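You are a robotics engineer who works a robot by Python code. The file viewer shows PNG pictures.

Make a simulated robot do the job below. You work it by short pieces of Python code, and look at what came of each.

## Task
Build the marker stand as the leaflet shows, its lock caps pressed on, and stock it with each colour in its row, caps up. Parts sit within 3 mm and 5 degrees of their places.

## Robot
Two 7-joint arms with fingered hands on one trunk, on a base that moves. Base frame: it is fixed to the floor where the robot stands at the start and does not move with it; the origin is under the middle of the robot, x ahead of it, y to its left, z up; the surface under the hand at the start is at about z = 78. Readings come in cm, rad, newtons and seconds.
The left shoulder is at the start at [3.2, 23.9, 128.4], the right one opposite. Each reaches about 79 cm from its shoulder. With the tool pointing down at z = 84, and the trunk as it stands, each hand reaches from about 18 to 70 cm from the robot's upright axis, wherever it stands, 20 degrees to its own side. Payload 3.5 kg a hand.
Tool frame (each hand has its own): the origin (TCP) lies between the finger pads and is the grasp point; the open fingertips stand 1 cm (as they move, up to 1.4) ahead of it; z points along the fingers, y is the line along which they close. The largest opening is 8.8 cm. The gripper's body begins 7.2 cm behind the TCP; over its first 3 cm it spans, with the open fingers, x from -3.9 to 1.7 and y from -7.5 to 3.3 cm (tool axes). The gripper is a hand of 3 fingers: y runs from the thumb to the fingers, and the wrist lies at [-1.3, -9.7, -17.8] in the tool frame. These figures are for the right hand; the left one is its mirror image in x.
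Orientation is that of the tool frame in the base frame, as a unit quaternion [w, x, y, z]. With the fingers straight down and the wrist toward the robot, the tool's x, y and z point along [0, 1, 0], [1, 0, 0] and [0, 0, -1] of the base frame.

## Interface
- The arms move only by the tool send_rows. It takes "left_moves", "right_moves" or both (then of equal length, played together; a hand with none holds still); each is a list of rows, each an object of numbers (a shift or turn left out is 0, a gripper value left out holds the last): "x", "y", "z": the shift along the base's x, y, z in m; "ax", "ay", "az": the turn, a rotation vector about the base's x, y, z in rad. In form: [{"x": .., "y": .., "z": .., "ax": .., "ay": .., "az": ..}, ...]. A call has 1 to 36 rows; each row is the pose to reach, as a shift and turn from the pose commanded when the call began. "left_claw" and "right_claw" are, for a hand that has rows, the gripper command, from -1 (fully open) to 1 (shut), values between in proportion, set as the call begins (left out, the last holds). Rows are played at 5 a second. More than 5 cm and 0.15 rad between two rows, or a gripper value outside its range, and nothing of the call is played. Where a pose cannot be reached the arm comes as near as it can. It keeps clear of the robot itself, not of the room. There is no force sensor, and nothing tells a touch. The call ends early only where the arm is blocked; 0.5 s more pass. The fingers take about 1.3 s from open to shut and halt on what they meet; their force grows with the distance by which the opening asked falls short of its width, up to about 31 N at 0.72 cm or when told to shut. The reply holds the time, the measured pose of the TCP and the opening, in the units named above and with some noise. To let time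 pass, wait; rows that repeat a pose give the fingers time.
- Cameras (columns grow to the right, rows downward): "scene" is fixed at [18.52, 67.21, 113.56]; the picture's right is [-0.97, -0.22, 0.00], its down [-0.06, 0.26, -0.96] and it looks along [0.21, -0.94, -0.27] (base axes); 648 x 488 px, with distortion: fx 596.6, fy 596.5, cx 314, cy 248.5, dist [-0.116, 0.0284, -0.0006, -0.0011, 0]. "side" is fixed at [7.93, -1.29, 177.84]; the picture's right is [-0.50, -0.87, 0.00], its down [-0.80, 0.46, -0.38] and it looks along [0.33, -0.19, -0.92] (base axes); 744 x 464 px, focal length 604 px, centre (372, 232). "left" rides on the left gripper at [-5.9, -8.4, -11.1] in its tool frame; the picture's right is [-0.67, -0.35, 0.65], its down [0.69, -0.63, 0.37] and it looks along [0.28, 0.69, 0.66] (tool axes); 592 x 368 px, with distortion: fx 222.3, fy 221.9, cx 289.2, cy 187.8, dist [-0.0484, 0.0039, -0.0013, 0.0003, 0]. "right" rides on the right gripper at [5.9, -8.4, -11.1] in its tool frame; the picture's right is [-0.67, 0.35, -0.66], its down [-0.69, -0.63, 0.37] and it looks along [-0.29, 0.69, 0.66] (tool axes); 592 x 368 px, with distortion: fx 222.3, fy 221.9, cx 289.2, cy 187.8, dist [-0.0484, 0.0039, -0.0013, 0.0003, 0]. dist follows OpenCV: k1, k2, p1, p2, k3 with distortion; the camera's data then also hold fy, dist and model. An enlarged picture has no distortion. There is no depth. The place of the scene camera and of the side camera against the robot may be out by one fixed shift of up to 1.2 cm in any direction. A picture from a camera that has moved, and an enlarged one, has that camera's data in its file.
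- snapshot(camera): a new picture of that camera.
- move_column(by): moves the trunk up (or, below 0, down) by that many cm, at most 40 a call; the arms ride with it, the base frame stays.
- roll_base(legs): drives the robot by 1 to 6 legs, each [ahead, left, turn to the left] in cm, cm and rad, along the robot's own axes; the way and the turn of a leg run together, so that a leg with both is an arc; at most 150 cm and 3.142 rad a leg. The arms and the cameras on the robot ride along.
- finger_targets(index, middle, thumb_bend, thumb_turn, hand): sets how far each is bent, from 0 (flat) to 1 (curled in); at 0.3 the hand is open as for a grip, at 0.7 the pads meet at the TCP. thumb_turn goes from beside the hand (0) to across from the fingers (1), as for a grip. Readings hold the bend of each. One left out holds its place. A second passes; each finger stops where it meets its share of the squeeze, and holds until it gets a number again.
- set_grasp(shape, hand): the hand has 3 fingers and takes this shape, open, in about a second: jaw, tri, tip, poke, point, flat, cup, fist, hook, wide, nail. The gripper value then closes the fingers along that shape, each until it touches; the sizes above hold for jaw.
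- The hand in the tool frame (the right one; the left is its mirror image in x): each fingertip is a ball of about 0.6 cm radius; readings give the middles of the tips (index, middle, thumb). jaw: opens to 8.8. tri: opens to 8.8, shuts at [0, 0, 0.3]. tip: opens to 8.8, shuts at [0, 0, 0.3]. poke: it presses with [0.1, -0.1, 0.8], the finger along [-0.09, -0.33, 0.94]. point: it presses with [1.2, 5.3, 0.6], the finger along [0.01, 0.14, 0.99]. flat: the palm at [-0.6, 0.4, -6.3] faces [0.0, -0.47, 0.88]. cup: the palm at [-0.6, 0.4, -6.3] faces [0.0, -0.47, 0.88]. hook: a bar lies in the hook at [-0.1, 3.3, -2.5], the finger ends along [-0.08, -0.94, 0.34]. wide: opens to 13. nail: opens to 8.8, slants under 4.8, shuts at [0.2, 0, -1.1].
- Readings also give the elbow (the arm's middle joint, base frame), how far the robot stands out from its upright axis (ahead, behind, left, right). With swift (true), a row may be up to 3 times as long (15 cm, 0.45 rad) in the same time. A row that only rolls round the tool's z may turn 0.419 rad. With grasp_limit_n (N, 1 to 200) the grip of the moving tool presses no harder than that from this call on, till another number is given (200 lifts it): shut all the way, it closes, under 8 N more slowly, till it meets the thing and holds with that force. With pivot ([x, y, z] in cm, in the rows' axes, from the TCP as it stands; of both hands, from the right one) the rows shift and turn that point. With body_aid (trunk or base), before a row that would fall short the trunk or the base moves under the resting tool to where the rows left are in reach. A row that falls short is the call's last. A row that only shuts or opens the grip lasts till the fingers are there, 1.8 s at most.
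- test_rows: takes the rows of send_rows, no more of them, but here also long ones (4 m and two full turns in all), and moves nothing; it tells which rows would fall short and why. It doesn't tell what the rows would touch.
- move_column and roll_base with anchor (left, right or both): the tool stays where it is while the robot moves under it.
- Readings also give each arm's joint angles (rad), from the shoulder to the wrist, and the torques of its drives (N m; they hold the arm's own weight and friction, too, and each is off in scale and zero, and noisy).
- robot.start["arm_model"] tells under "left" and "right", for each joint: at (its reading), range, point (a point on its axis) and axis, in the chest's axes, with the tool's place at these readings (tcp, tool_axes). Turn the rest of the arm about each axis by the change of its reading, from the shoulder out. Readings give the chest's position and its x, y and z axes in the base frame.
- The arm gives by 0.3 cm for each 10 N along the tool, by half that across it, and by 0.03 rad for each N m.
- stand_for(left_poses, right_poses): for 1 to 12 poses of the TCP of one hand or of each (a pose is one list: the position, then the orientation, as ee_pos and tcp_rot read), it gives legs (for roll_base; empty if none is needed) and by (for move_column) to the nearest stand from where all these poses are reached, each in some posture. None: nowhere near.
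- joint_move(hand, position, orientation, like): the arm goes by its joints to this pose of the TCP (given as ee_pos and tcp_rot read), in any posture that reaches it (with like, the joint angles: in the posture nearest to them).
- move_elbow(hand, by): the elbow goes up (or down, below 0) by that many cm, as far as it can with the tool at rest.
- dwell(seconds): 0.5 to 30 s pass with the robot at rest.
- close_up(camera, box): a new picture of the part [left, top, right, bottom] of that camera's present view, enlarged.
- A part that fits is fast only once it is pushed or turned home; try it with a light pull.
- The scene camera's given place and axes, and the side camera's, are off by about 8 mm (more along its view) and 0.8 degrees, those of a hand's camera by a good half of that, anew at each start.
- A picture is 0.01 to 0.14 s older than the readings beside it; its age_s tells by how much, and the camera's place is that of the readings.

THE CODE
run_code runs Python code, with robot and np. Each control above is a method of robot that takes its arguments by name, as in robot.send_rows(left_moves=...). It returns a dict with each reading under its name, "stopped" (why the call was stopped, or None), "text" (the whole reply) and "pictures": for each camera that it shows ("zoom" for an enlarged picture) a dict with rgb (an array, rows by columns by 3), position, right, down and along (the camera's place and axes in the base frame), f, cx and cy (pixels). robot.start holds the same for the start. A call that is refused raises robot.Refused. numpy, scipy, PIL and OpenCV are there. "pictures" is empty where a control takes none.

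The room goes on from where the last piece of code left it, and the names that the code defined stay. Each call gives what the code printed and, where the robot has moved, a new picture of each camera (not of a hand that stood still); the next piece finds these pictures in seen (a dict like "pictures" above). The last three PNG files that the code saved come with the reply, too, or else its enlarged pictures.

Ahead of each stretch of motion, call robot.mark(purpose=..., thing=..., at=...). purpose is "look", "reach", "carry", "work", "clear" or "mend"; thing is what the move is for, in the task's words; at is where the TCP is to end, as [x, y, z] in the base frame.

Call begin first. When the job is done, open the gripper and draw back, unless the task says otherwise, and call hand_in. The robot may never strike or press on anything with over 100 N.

Request:
begin()

```text
The code runs in /workdir/runs/start0.
time: 0.0
left_ee_pos: [46.5, 5.24, 112.71]
left_tcp_rot: [0.0, 0.707, 0.707, 0.0]
left_grip_width: 8.73
left_shape: jaw
left_bend: [0.3, 0.3, 0.3, 0.97]
left_fingertips: [[-0.55, 4.9, 0.24], [0.92, 5.12, 0.35], [0.05, -4.97, 0.07]]
left_joint angles: [0.761, -0.143, -0.225, 1.957, 1.058, -2.836, 1.62]
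left_joint torques: [10.3, -1.32, 0.88, 3.1, -0.07, -0.02, -0.14]
left_elbow: [23.15, 16.06, 106.97]
right_ee_pos: [43.32, -35.6, 106.37]
right_tcp_rot: [-0.001, 0.707, 0.707, 0.0]
right_grip_width: 8.73
right_shape: jaw
right_bend: [0.3, 0.3, 0.3, 0.97]
right_fingertips: [[0.5, 4.88, 0.22], [-0.97, 5.03, 0.37], [0.0, -5.0, 0.2]]
right_joint angles: [0.243, 0.944, 0.03, 2.119, 1.389, -1.838, 1.063]
right_joint torques: [7.74, 8.39, 6.06, 2.32, -0.16, 0.2, -0.04]
right_elbow: [10.5, -48.31, 111.39]
trunk travel left (down, up): [-35.4, 10.0]
robot x, y, heading: [-0.02, 0.0, -0.0]
stands out: [52.9, 23.0, 31.0, 56.0]
chest position: [-2.03, -0.1, 127.85]
chest axes: [[0.9995, 0.0, -0.0302], [0.0, 1.0, 0.0015], [0.0302, -0.0015, 0.9995]]
at 0 s; pictures: scene, right, left, side
```

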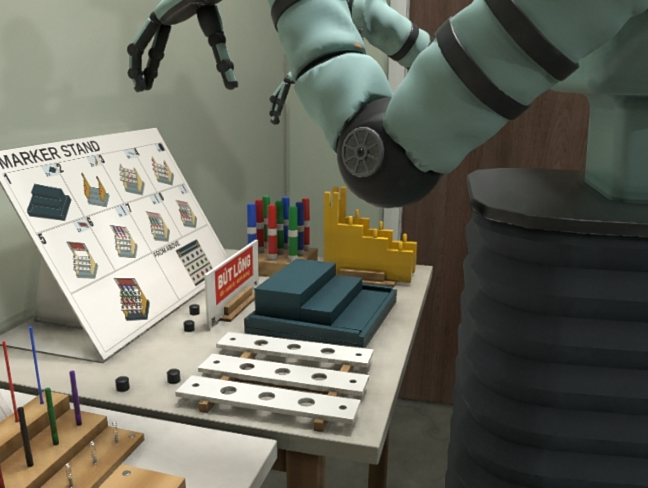

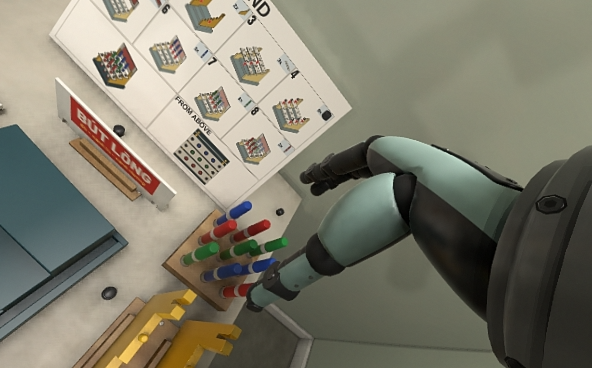

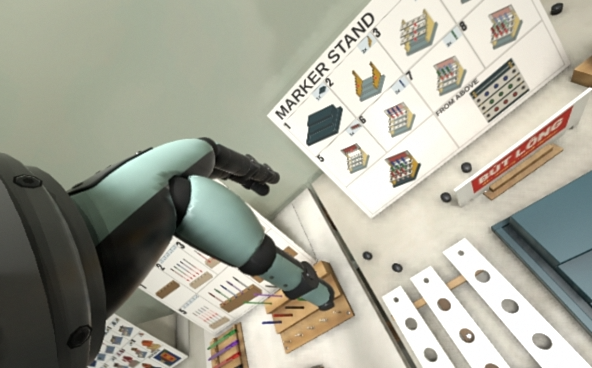

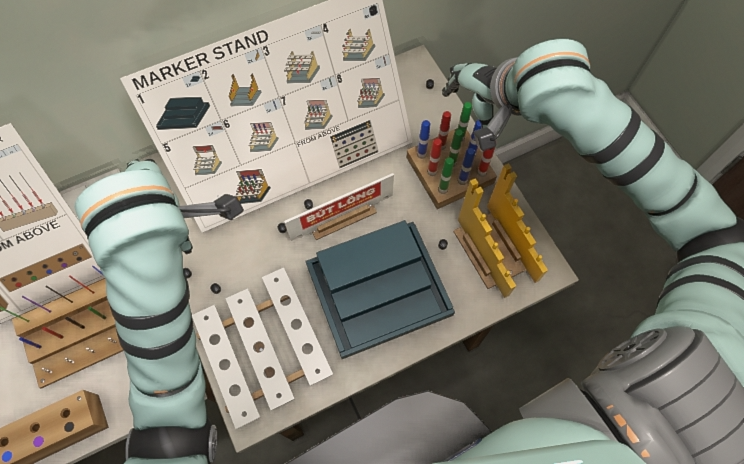

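```python
import cv2, os
from PIL import Image
def save(pic,name):
    Image.fromarray(pic['rgb']).save(name)
def zoom(cam,box,name):
    r=robot.close_up(camera=cam,box=box)
    p=r['pictures']['zoom']; save(p,name); return p
z1=zoom('side',[120,0,290,130],'z1.png')
z2=zoom('side',[260,0,430,130],'z2.png')
z3=zoom('side',[170,100,400,240],'z3.png')
print({k:v for k,v in z1.items() if k!='rgb'}, z1['rgb'].shape)
print(robot.start.keys())
print(robot.start['arm_model'])
```

```text
{'position': array([  7.93,  -1.29, 177.84]), 'right': array([-0.4959, -0.8684,  0.    ]), 'down': array([-0.8017,  0.4578, -0.3842]), 'along': array([ 0.3337, -0.1905, -0.9232]), 'f': 2156.3, 'cx': 968.1, 'cy': 828.1, 'age_s': 0.028} (464, 744, 3)
dict_keys(['stopped', 'text', 'time', 'left_ee_pos', 'left_tcp_rot', 'left_grip_width', 'left_shape', 'left_bend', 'left_fingertips', 'left_joint angles', 'left_joint torques', 'left_elbow', 'right_ee_pos', 'right_tcp_rot', 'right_grip_width', 'right_shape', 'right_bend', 'right_fingertips', 'right_joint angles', 'right_joint torques', 'right_elbow', 'trunk travel left (down, up)', 'robot x, y, heading', 'stands out', 'chest position', 'chest axes', 'pictures', 'arm_model'])
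{'left': {'at': [0.76061, -0.14312, -0.22585, 1.95582, 1.05767, -2.83668, 1.62001], 'range': [[-1.15192, 2.96706], [-0.40143, 2.56563], [-2.56563, 2.56563], [0.03491, 2.51327], [-2.86234, 2.86234], [-2.86234, 2.86234], [-3.00197, 3.00197]], 'point': [[3.76, 17.49, 0.09], [5.13, 24.07, 0.61], [10.77, 22.1, -6.17], [25.77, 16.33, -20.11], [31.41, 12.56, -13.33], [38.35, 6.74, 3.87], [41.8, 6.73, -0.42]], 'axis': [[0.0005, -0.9558, -0.2941], [0.7232, -0.2028, 0.6602], [-0.6241, 0.2174, 0.7505], [-0.4502, -0.8851, -0.118], [-0.3574, 0.2997, -0.8846], [-0.9875, 0.0422, -0.1521], [-0.6266, 0.0013, 0.7794]], 'slides': [False, False, False, False, False, False, False], 'tcp': [48.59, 5.44, -13.6], 'tool_axes': [[-0.0002, 1.0, -0.0018], [0.9995, 0.0003, 0.0313], [0.0313, -0.0018, -0.9995]]}, 'right': {'at': [0.2433, 0.94422, 0.03037, 2.11866, 1.38841, -1.83713, 1.06273], 'range': [[-1.15192, 2.96706], [-0.40143, 2.56563], [-2.56563, 2.56563], [0.03491, 2.51327], [-2.86234, 2.86234], [-2.86234, 2.86234], [-3.00197, 3.00197]], 'point': [[3.76, -17.11, 0.14], [4.24, -23.83, 0.21], [5.99, -31.1, -4.87], [12.86, -47.89, -15.99], [21.4, -45.54, -12.31], [35.46, -36.51, -2.38], [38.9, -36.52, -6.67]], 'axis': [[-0.0006, -0.9549, 0.2969], [-0.9701, -0.0715, -0.2318], [0.1936, -0.8039, -0.5624], [-0.1756, -0.5924, 0.7863], [0.7231, 0.4644, 0.5113], [0.903, -0.4214, 0.0839], [0.6257, -0.0015, -0.7801]], 'slides': [False, False, False, False, False, False, False], 'tcp': [45.68, -35.28, -19.86], 'tool_axes': [[0.0003, 1.0, -0.0017], [0.9995, -0.0002, 0.0302], [0.0302, -0.0017, -0.9995]]}}
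at 0 s; pictures: z1.png, z2.png, z3.png
```

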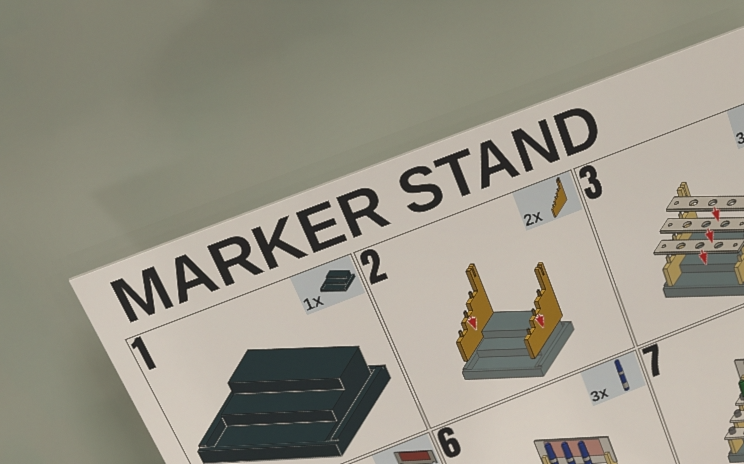

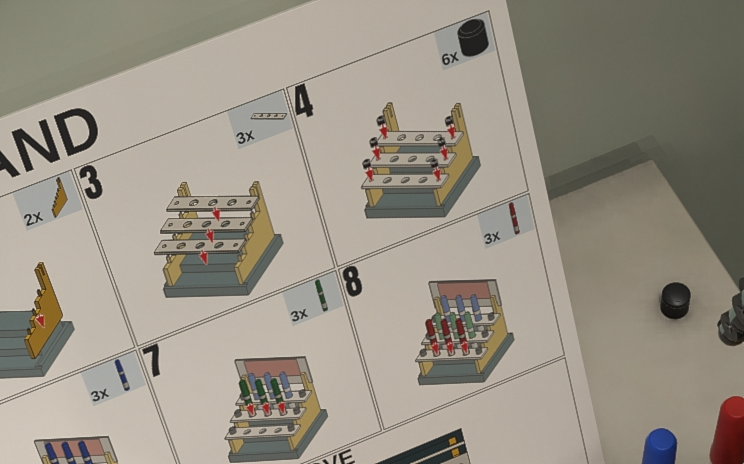

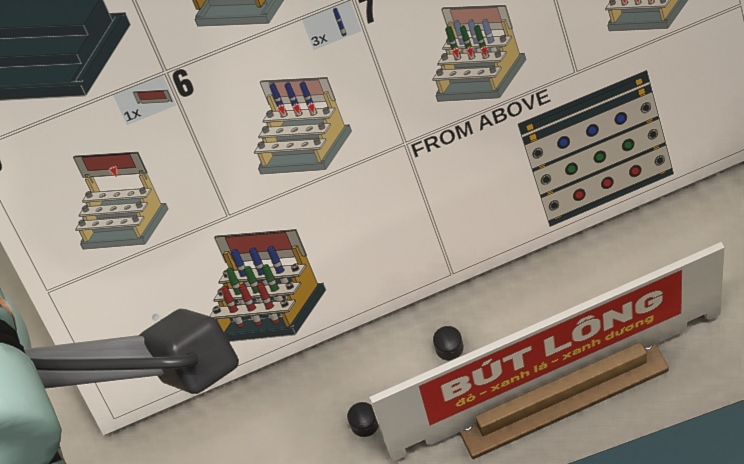

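```python
def zoom(cam,box,name,up=1):
    r=robot.close_up(camera=cam,box=box)
    p=r['pictures']['zoom']
    im=Image.fromarray(p['rgb'])
    if up!=1: im=im.resize((int(im.width*up),int(im.height*up)),Image.BICUBIC)
    im.save(name); return p
z1=zoom('side',[215,40,330,115],'z1.png',1.6)
z2=zoom('side',[175,120,290,210],'z2.png',1.6)
z3=zoom('side',[300,110,400,175],'z3.png',1.6)
```

```text
at 0 s; pictures: z1.png, z2.png, z3.png
```

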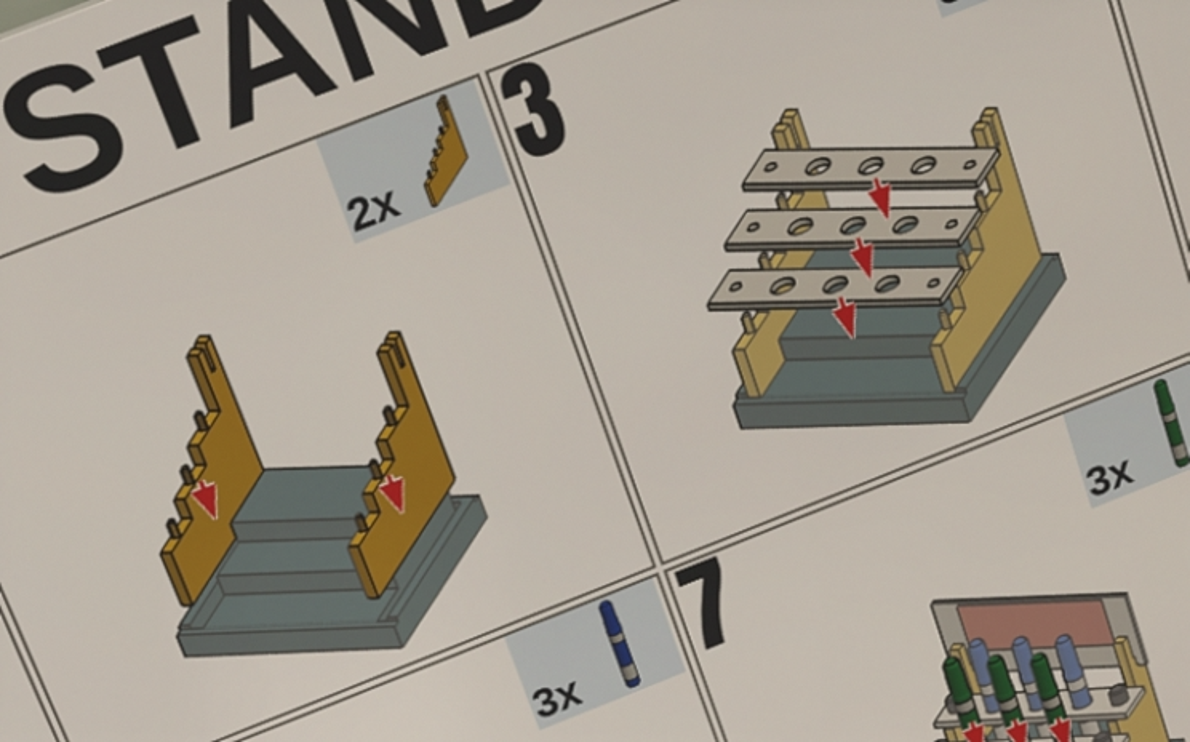

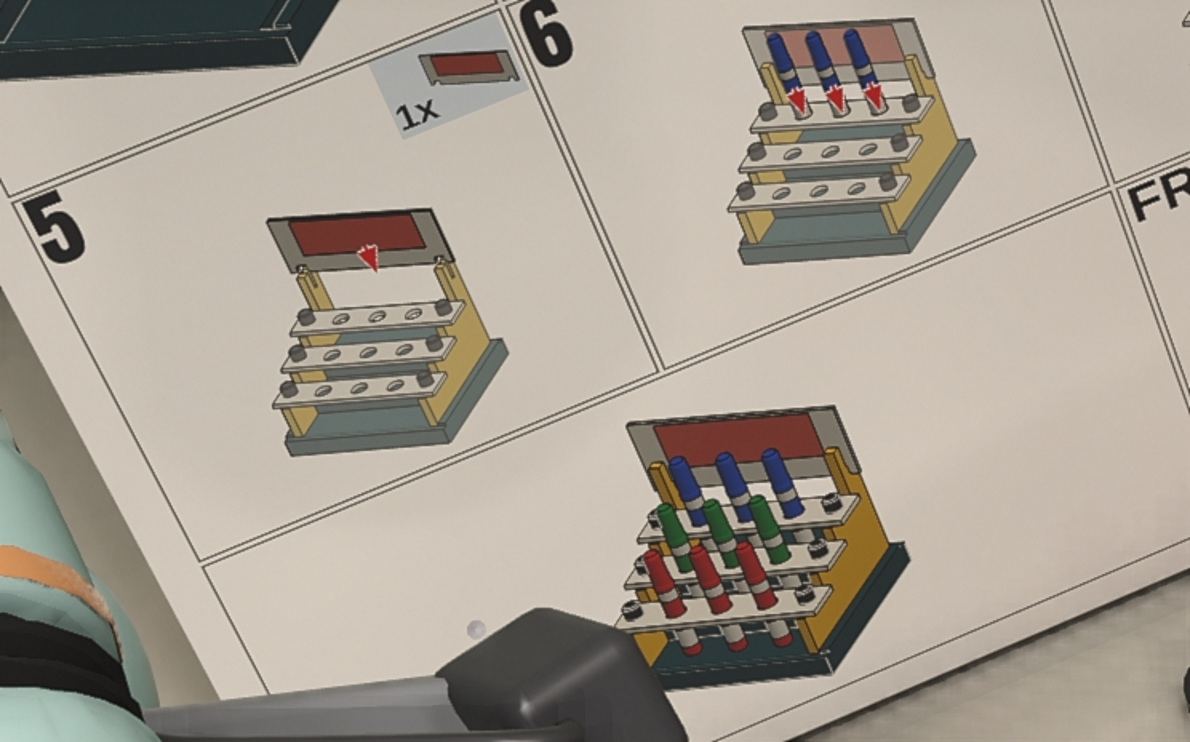

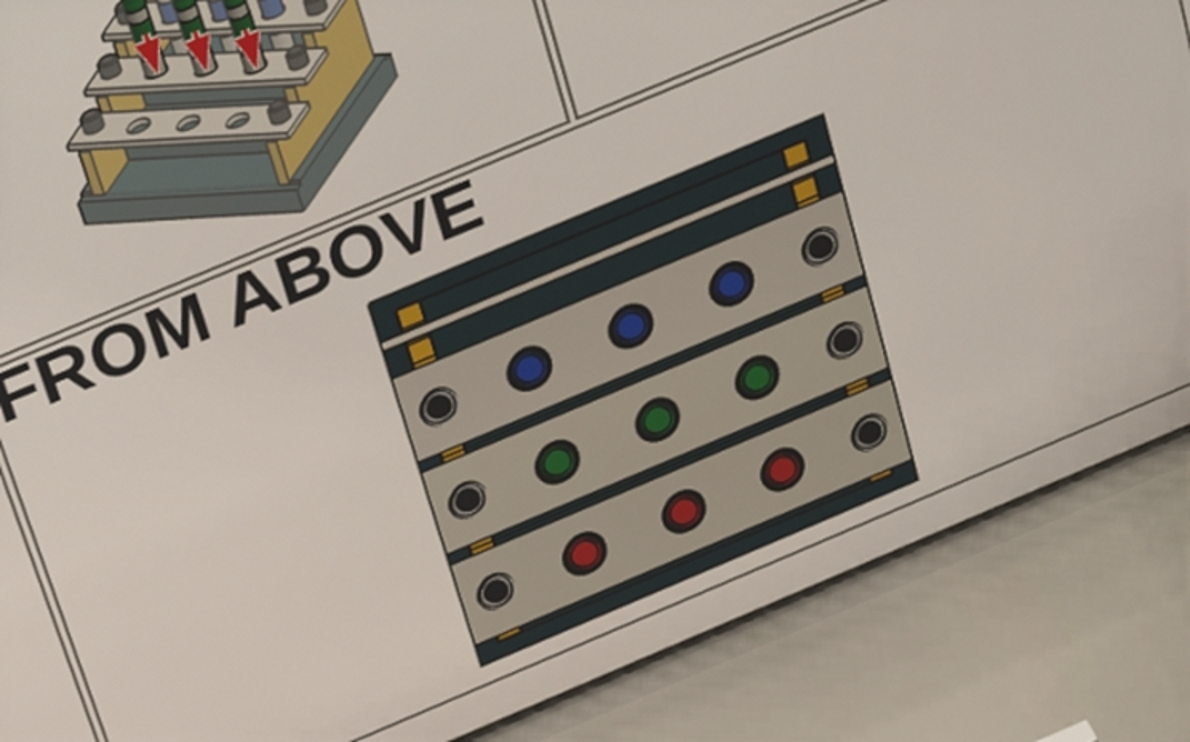

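```python
z1=zoom('side',[290,205,470,365],'z1.png',1.6)
z2=zoom('side',[430,150,580,305],'z2.png',1.6)
z3=zoom('side',[170,255,350,440],'z3.png',1.6)
```

```text
at 0 s; pictures: z1.png, z2.png, z3.png
```

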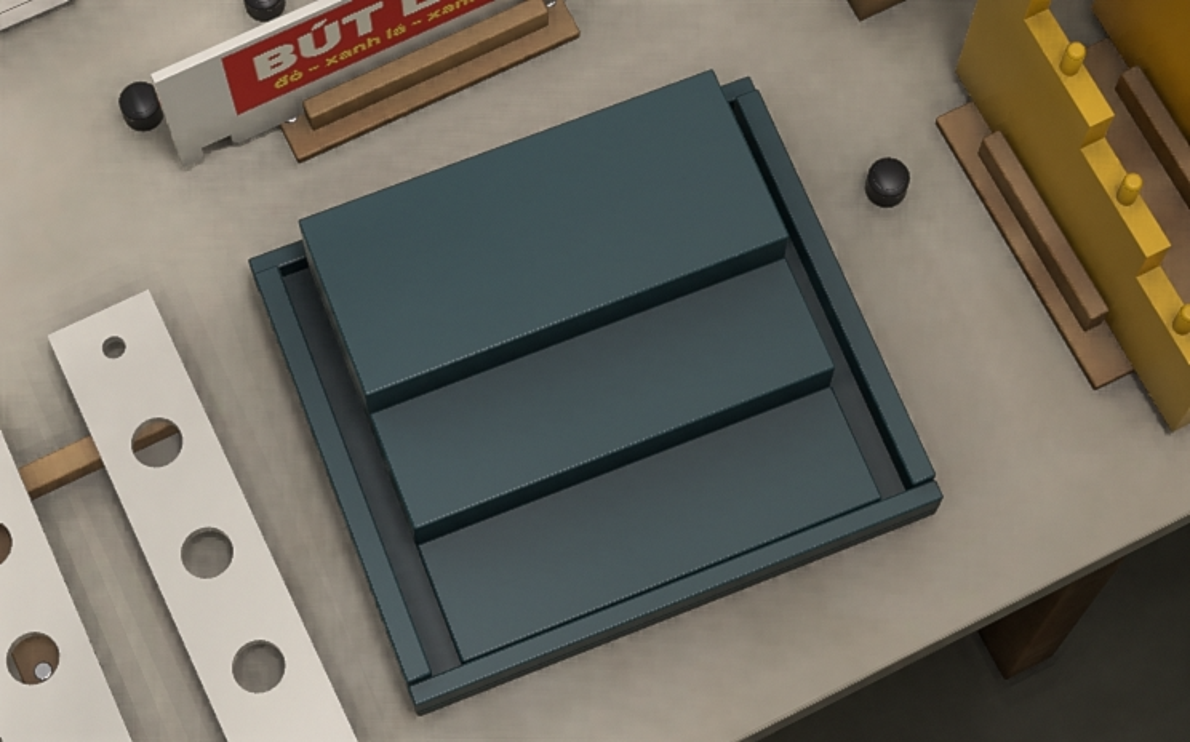

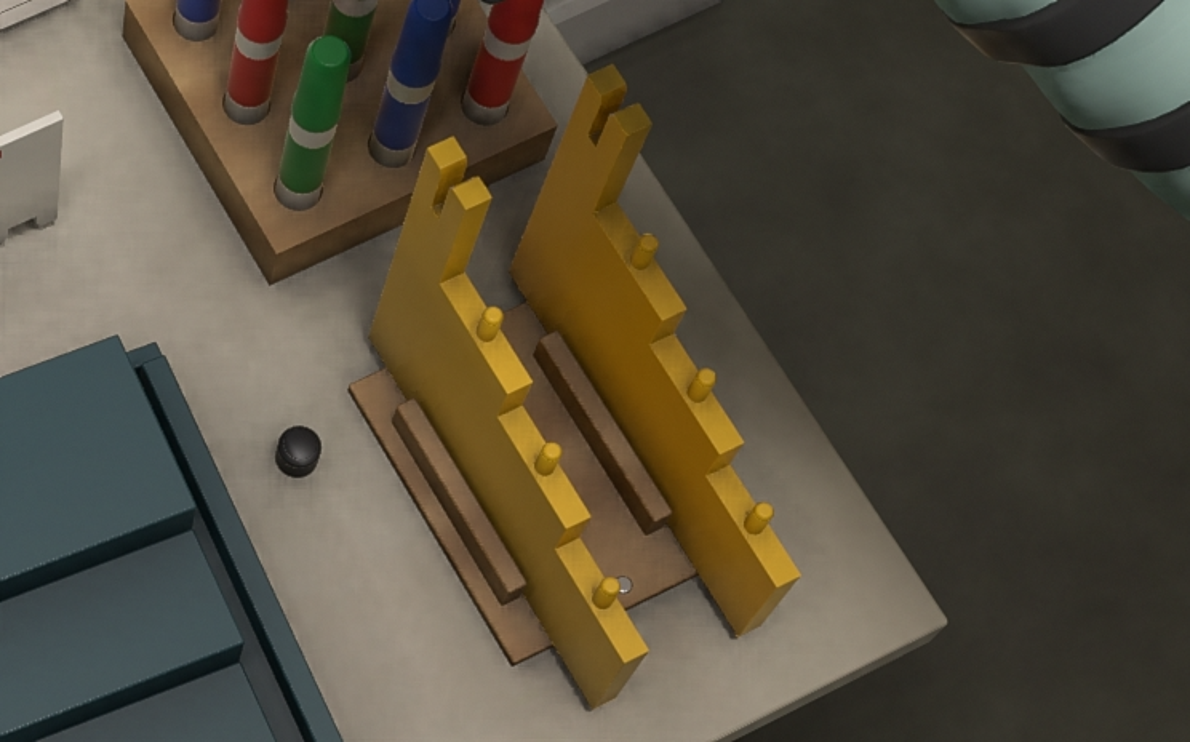

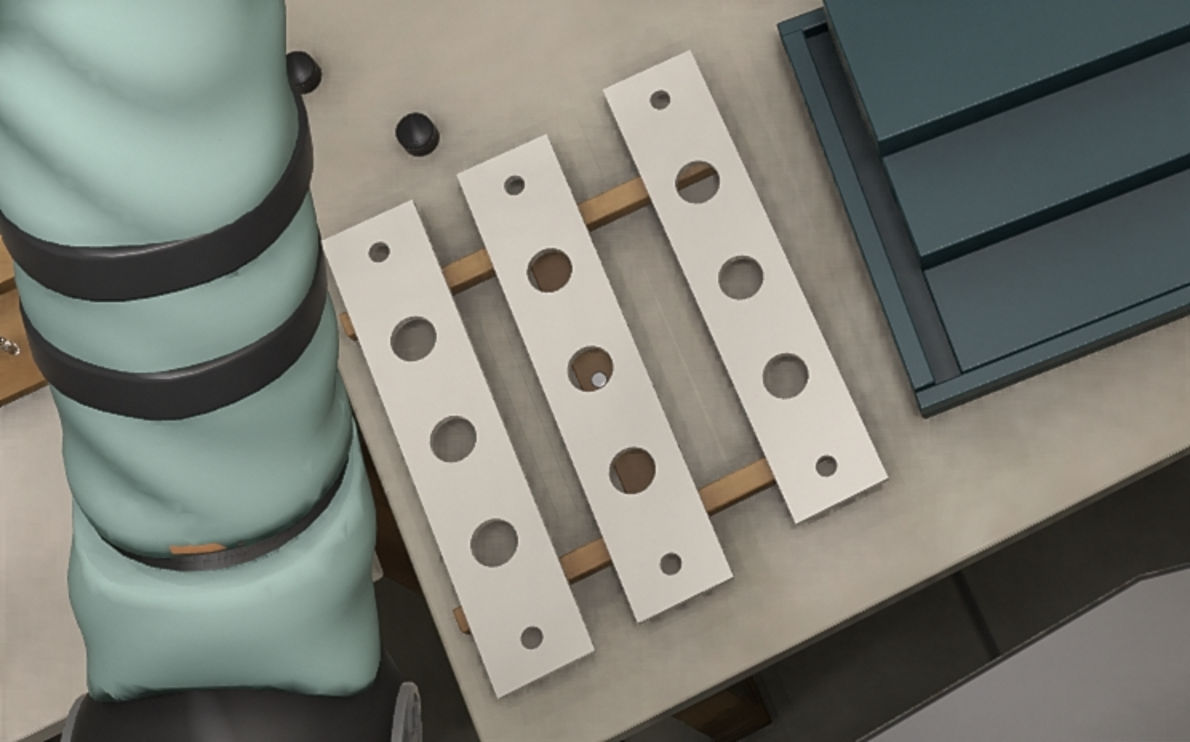

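```python
z1=zoom('scene',[300,170,440,295],'z1.png',1.6)
z2=zoom('scene',[190,235,410,350],'z2.png',1.6)
z3=zoom('scene',[100,300,400,440],'z3.png',1.6)
```

```text
at 0 s; pictures: z1.png, z2.png, z3.png
```

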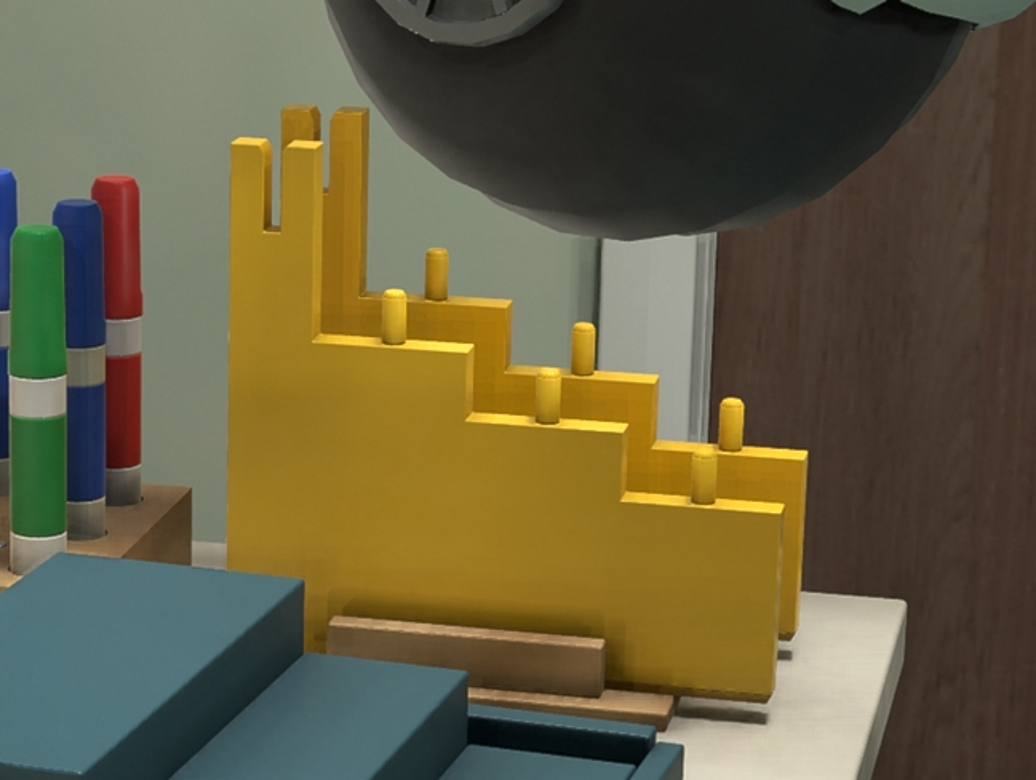

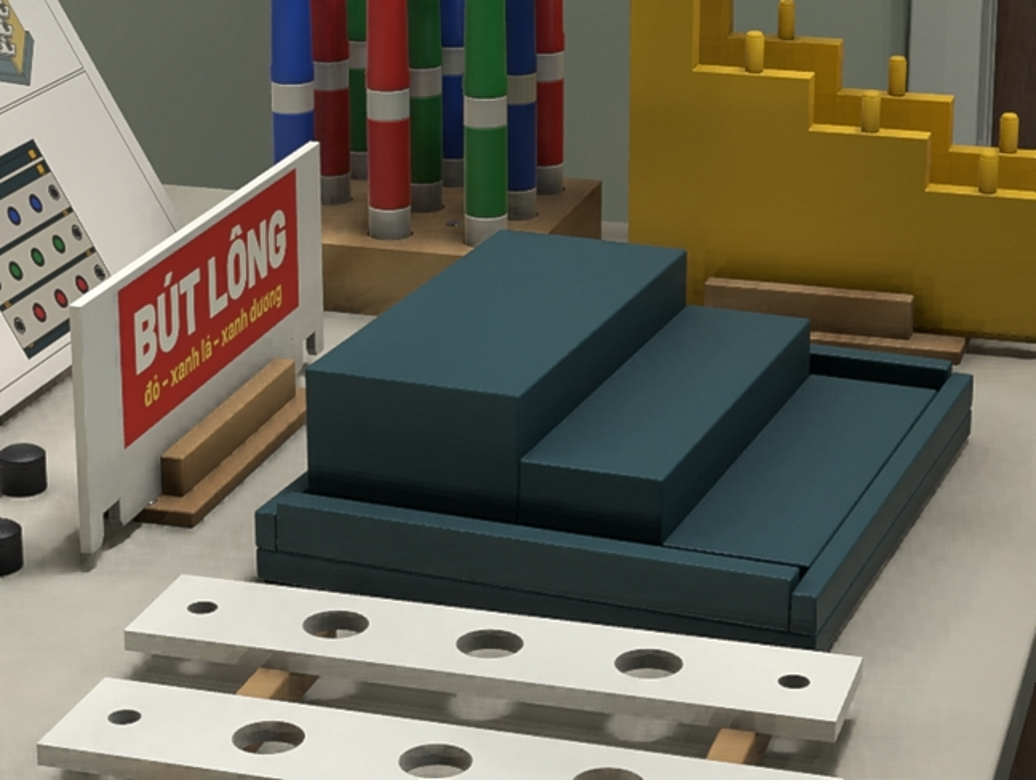

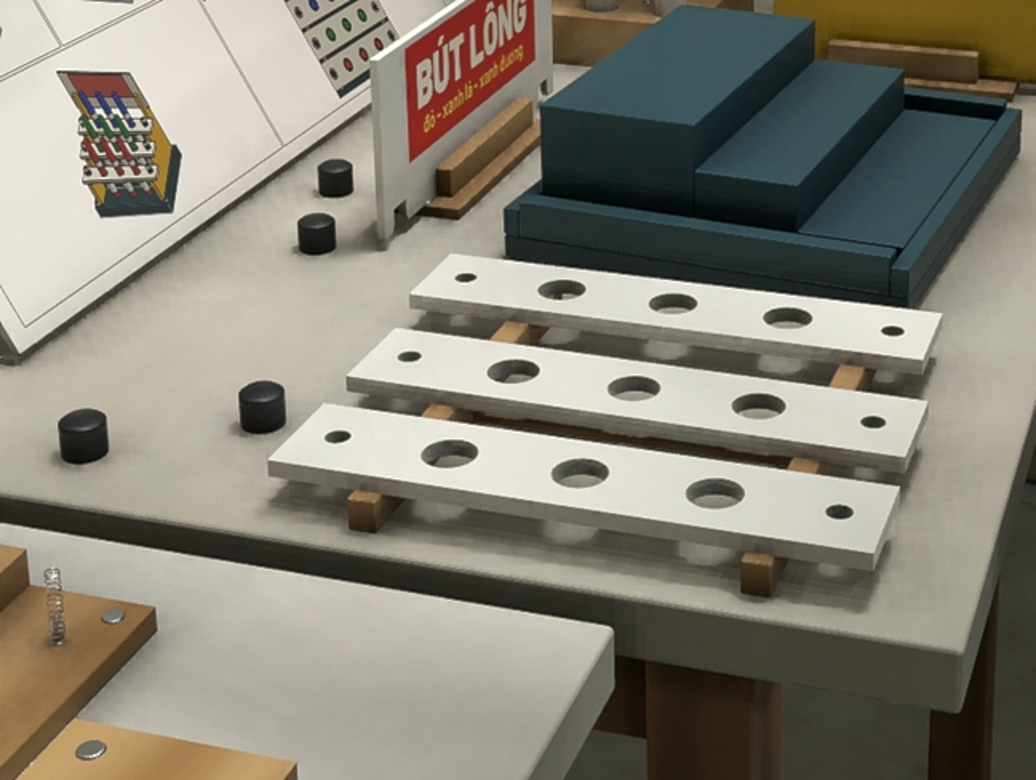

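```python
z1=zoom('side',[395,65,525,215],'z1.png',1.6)
z2=zoom('scene',[230,185,330,280],'z2.png',1.6)
z3=zoom('side',[270,165,410,250],'z3.png',1.6)
for c in ['scene','side','left','right']:
    print(c,{k:v for k,v in robot.start['pictures'][c].items() if k!='rgb'})
```

```text
scene {'position': array([ 18.52,  67.21, 113.56]), 'right': array([-0.975 , -0.2223,  0.    ]), 'down': array([-0.0599,  0.2626, -0.963 ]), 'along': array([ 0.214 , -0.939 , -0.2693]), 'f': 596.6, 'cx': 314.0, 'cy': 248.5, 'fy': 596.5, 'dist': array([-0.116 ,  0.0284, -0.0006, -0.0011,  0.    ]), 'model': 'radial', 'age_s': 0.04}
side {'position': array([  7.93,  -1.29, 177.84]), 'right': array([-0.4959, -0.8684,  0.    ]), 'down': array([-0.8017,  0.4578, -0.3842]), 'along': array([ 0.3337, -0.1905, -0.9232]), 'f': 604.1, 'cx': 372.0, 'cy': 232.0, 'age_s': 0.028}
left {'position': array([ 37.97,  -0.71, 123.67]), 'right': array([-0.3488, -0.6699, -0.6554]), 'down': array([-0.6303,  0.6852, -0.3649]), 'along': array([ 0.6935,  0.2858, -0.6613]), 'f': 222.3, 'cx': 289.2, 'cy': 187.8, 'fy': 221.9, 'dist': array([-0.0484,  0.0039, -0.0013,  0.0003,  0.    ]), 'model': 'radial', 'age_s': 0.013}
right {'position': array([ 34.91, -29.74, 117.48]), 'right': array([ 0.35  , -0.6705,  0.6542]), 'down': array([-0.6296, -0.6855, -0.3657]), 'along': array([ 0.6937, -0.2839, -0.662 ]), 'f': 222.3, 'cx': 289.2, 'cy': 187.8, 'fy': 221.9, 'dist': array([-0.0484,  0.0039, -0.0013,  0.0003,  0.    ]), 'model': 'radial', 'age_s': 0.026}
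at 0 s; pictures: z1.png, z2.png, z3.png
```

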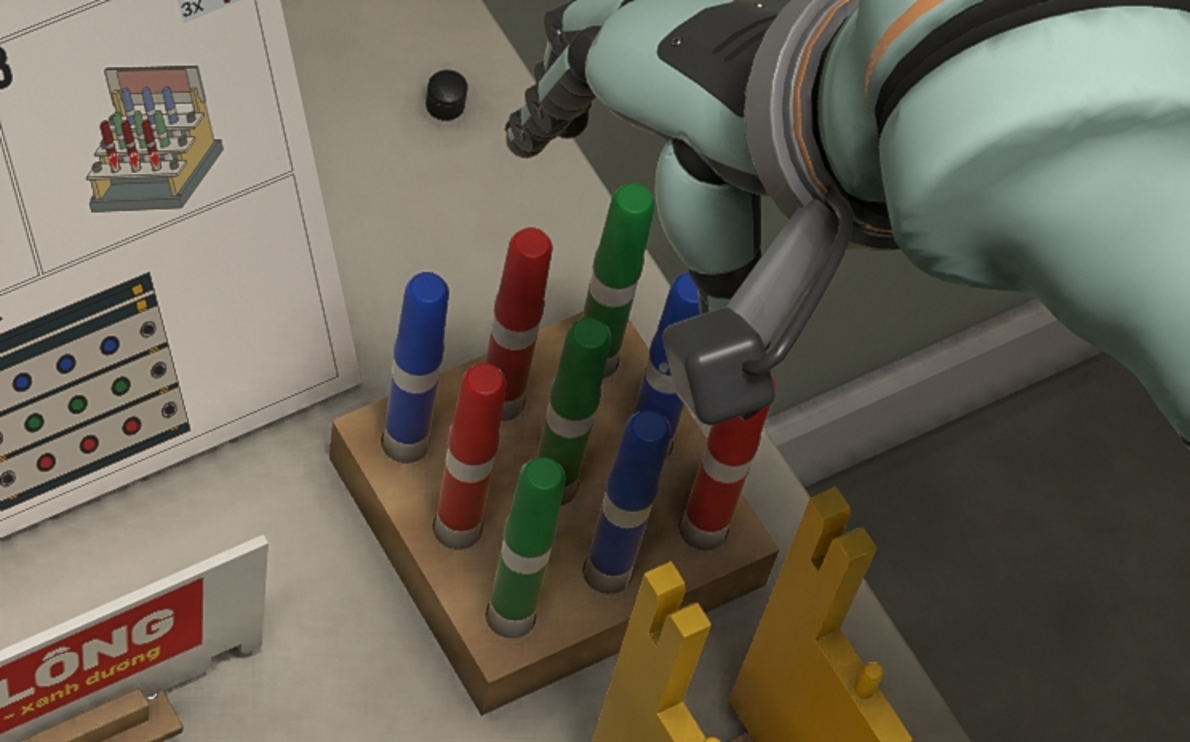

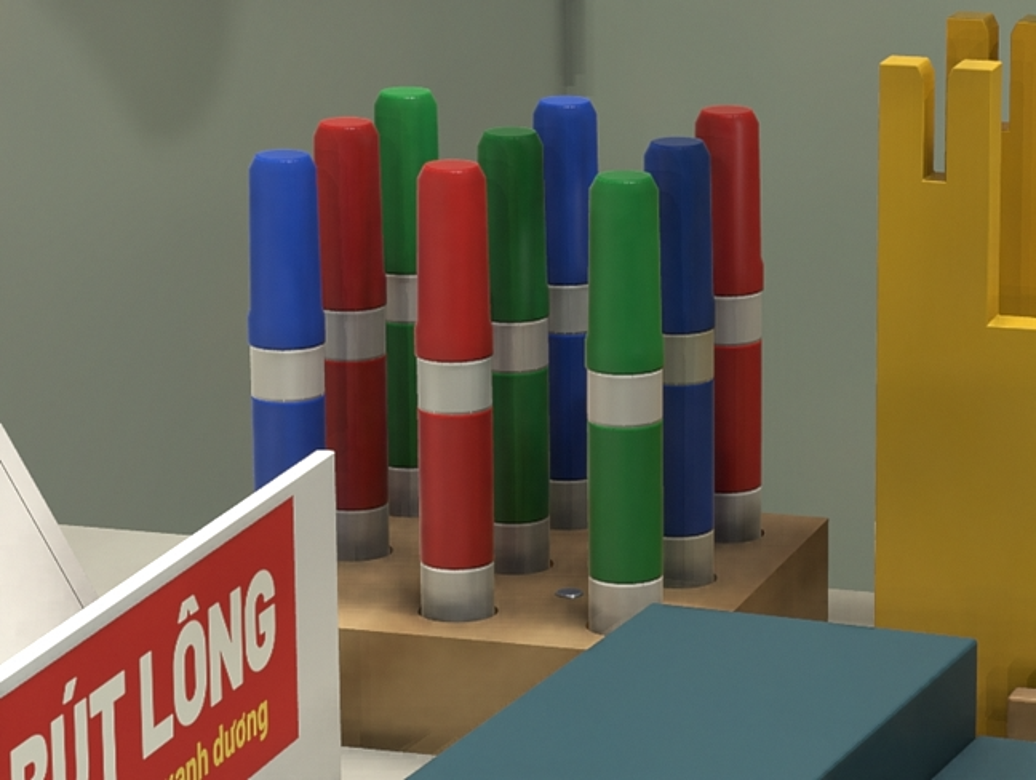

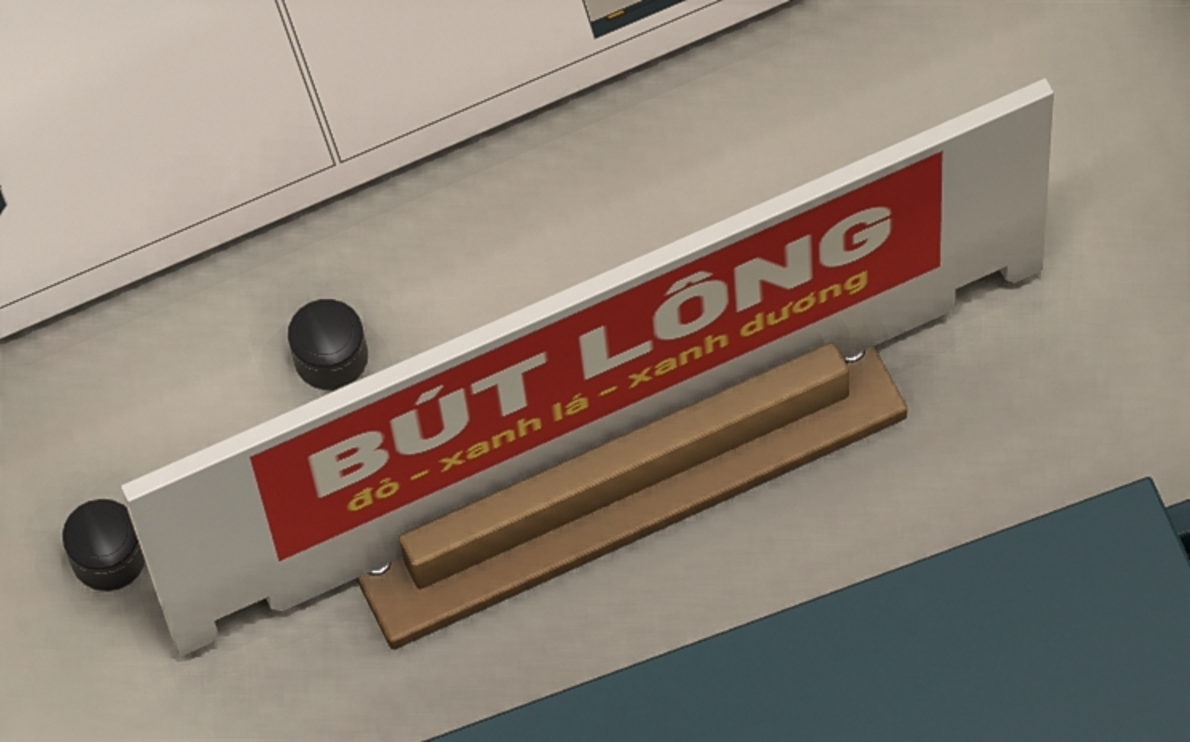

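```python
from scipy.spatial.transform import Rotation as Rot
from scipy.optimize import least_squares
import pickle, copy
np.set_printoptions(precision=3,suppress=True,linewidth=160)
PICS={}
def q2R(q): return Rot.from_quat([q[1],q[2],q[3],q[0]]).as_matrix()
def R2q(R):
    q=Rot.from_matrix(R).as_quat(); return [q[3],q[0],q[1],q[2]]
def state_of(r): return {k:v for k,v in r.items() if k not in('pictures','text','arm_model')}
LAST=state_of(robot.start)
def Z(key,cam,box,show=True,up=1.6):
    global LAST
    r=robot.close_up(camera=cam,box=[float(b) for b in box])
    p=dict(r['pictures']['zoom']); p['cam']=cam; p['up']=up; p['state']=state_of(r); p['box']=box
    PICS[key]=p
    if show:
        im=Image.fromarray(p['rgb']); im=im.resize((int(round(im.width*up)),int(round(im.height*up))),Image.BICUBIC); im.save(key+'.png')
    return p
p=Z('L0a','left',[370,200,592,368],up=2)
print(p['state'], p['position'],p['f'],p['cx'],p['cy'],p['right'],p['along'])
p=Z('R0a','right',[0,60,200,240],up=2)
p=Z('R0b','right',[60,180,330,368],up=2)
```

```text
{'stopped': None, '1.93 times; it has an f, cx and cy of its own': ''} [ 37.97  -0.71 123.67] 429.4 -72.9 -23.9 [-0.349 -0.67  -0.655] [ 0.694  0.286 -0.661]
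at 0 s; pictures: L0a.png, R0a.png, R0b.png
```

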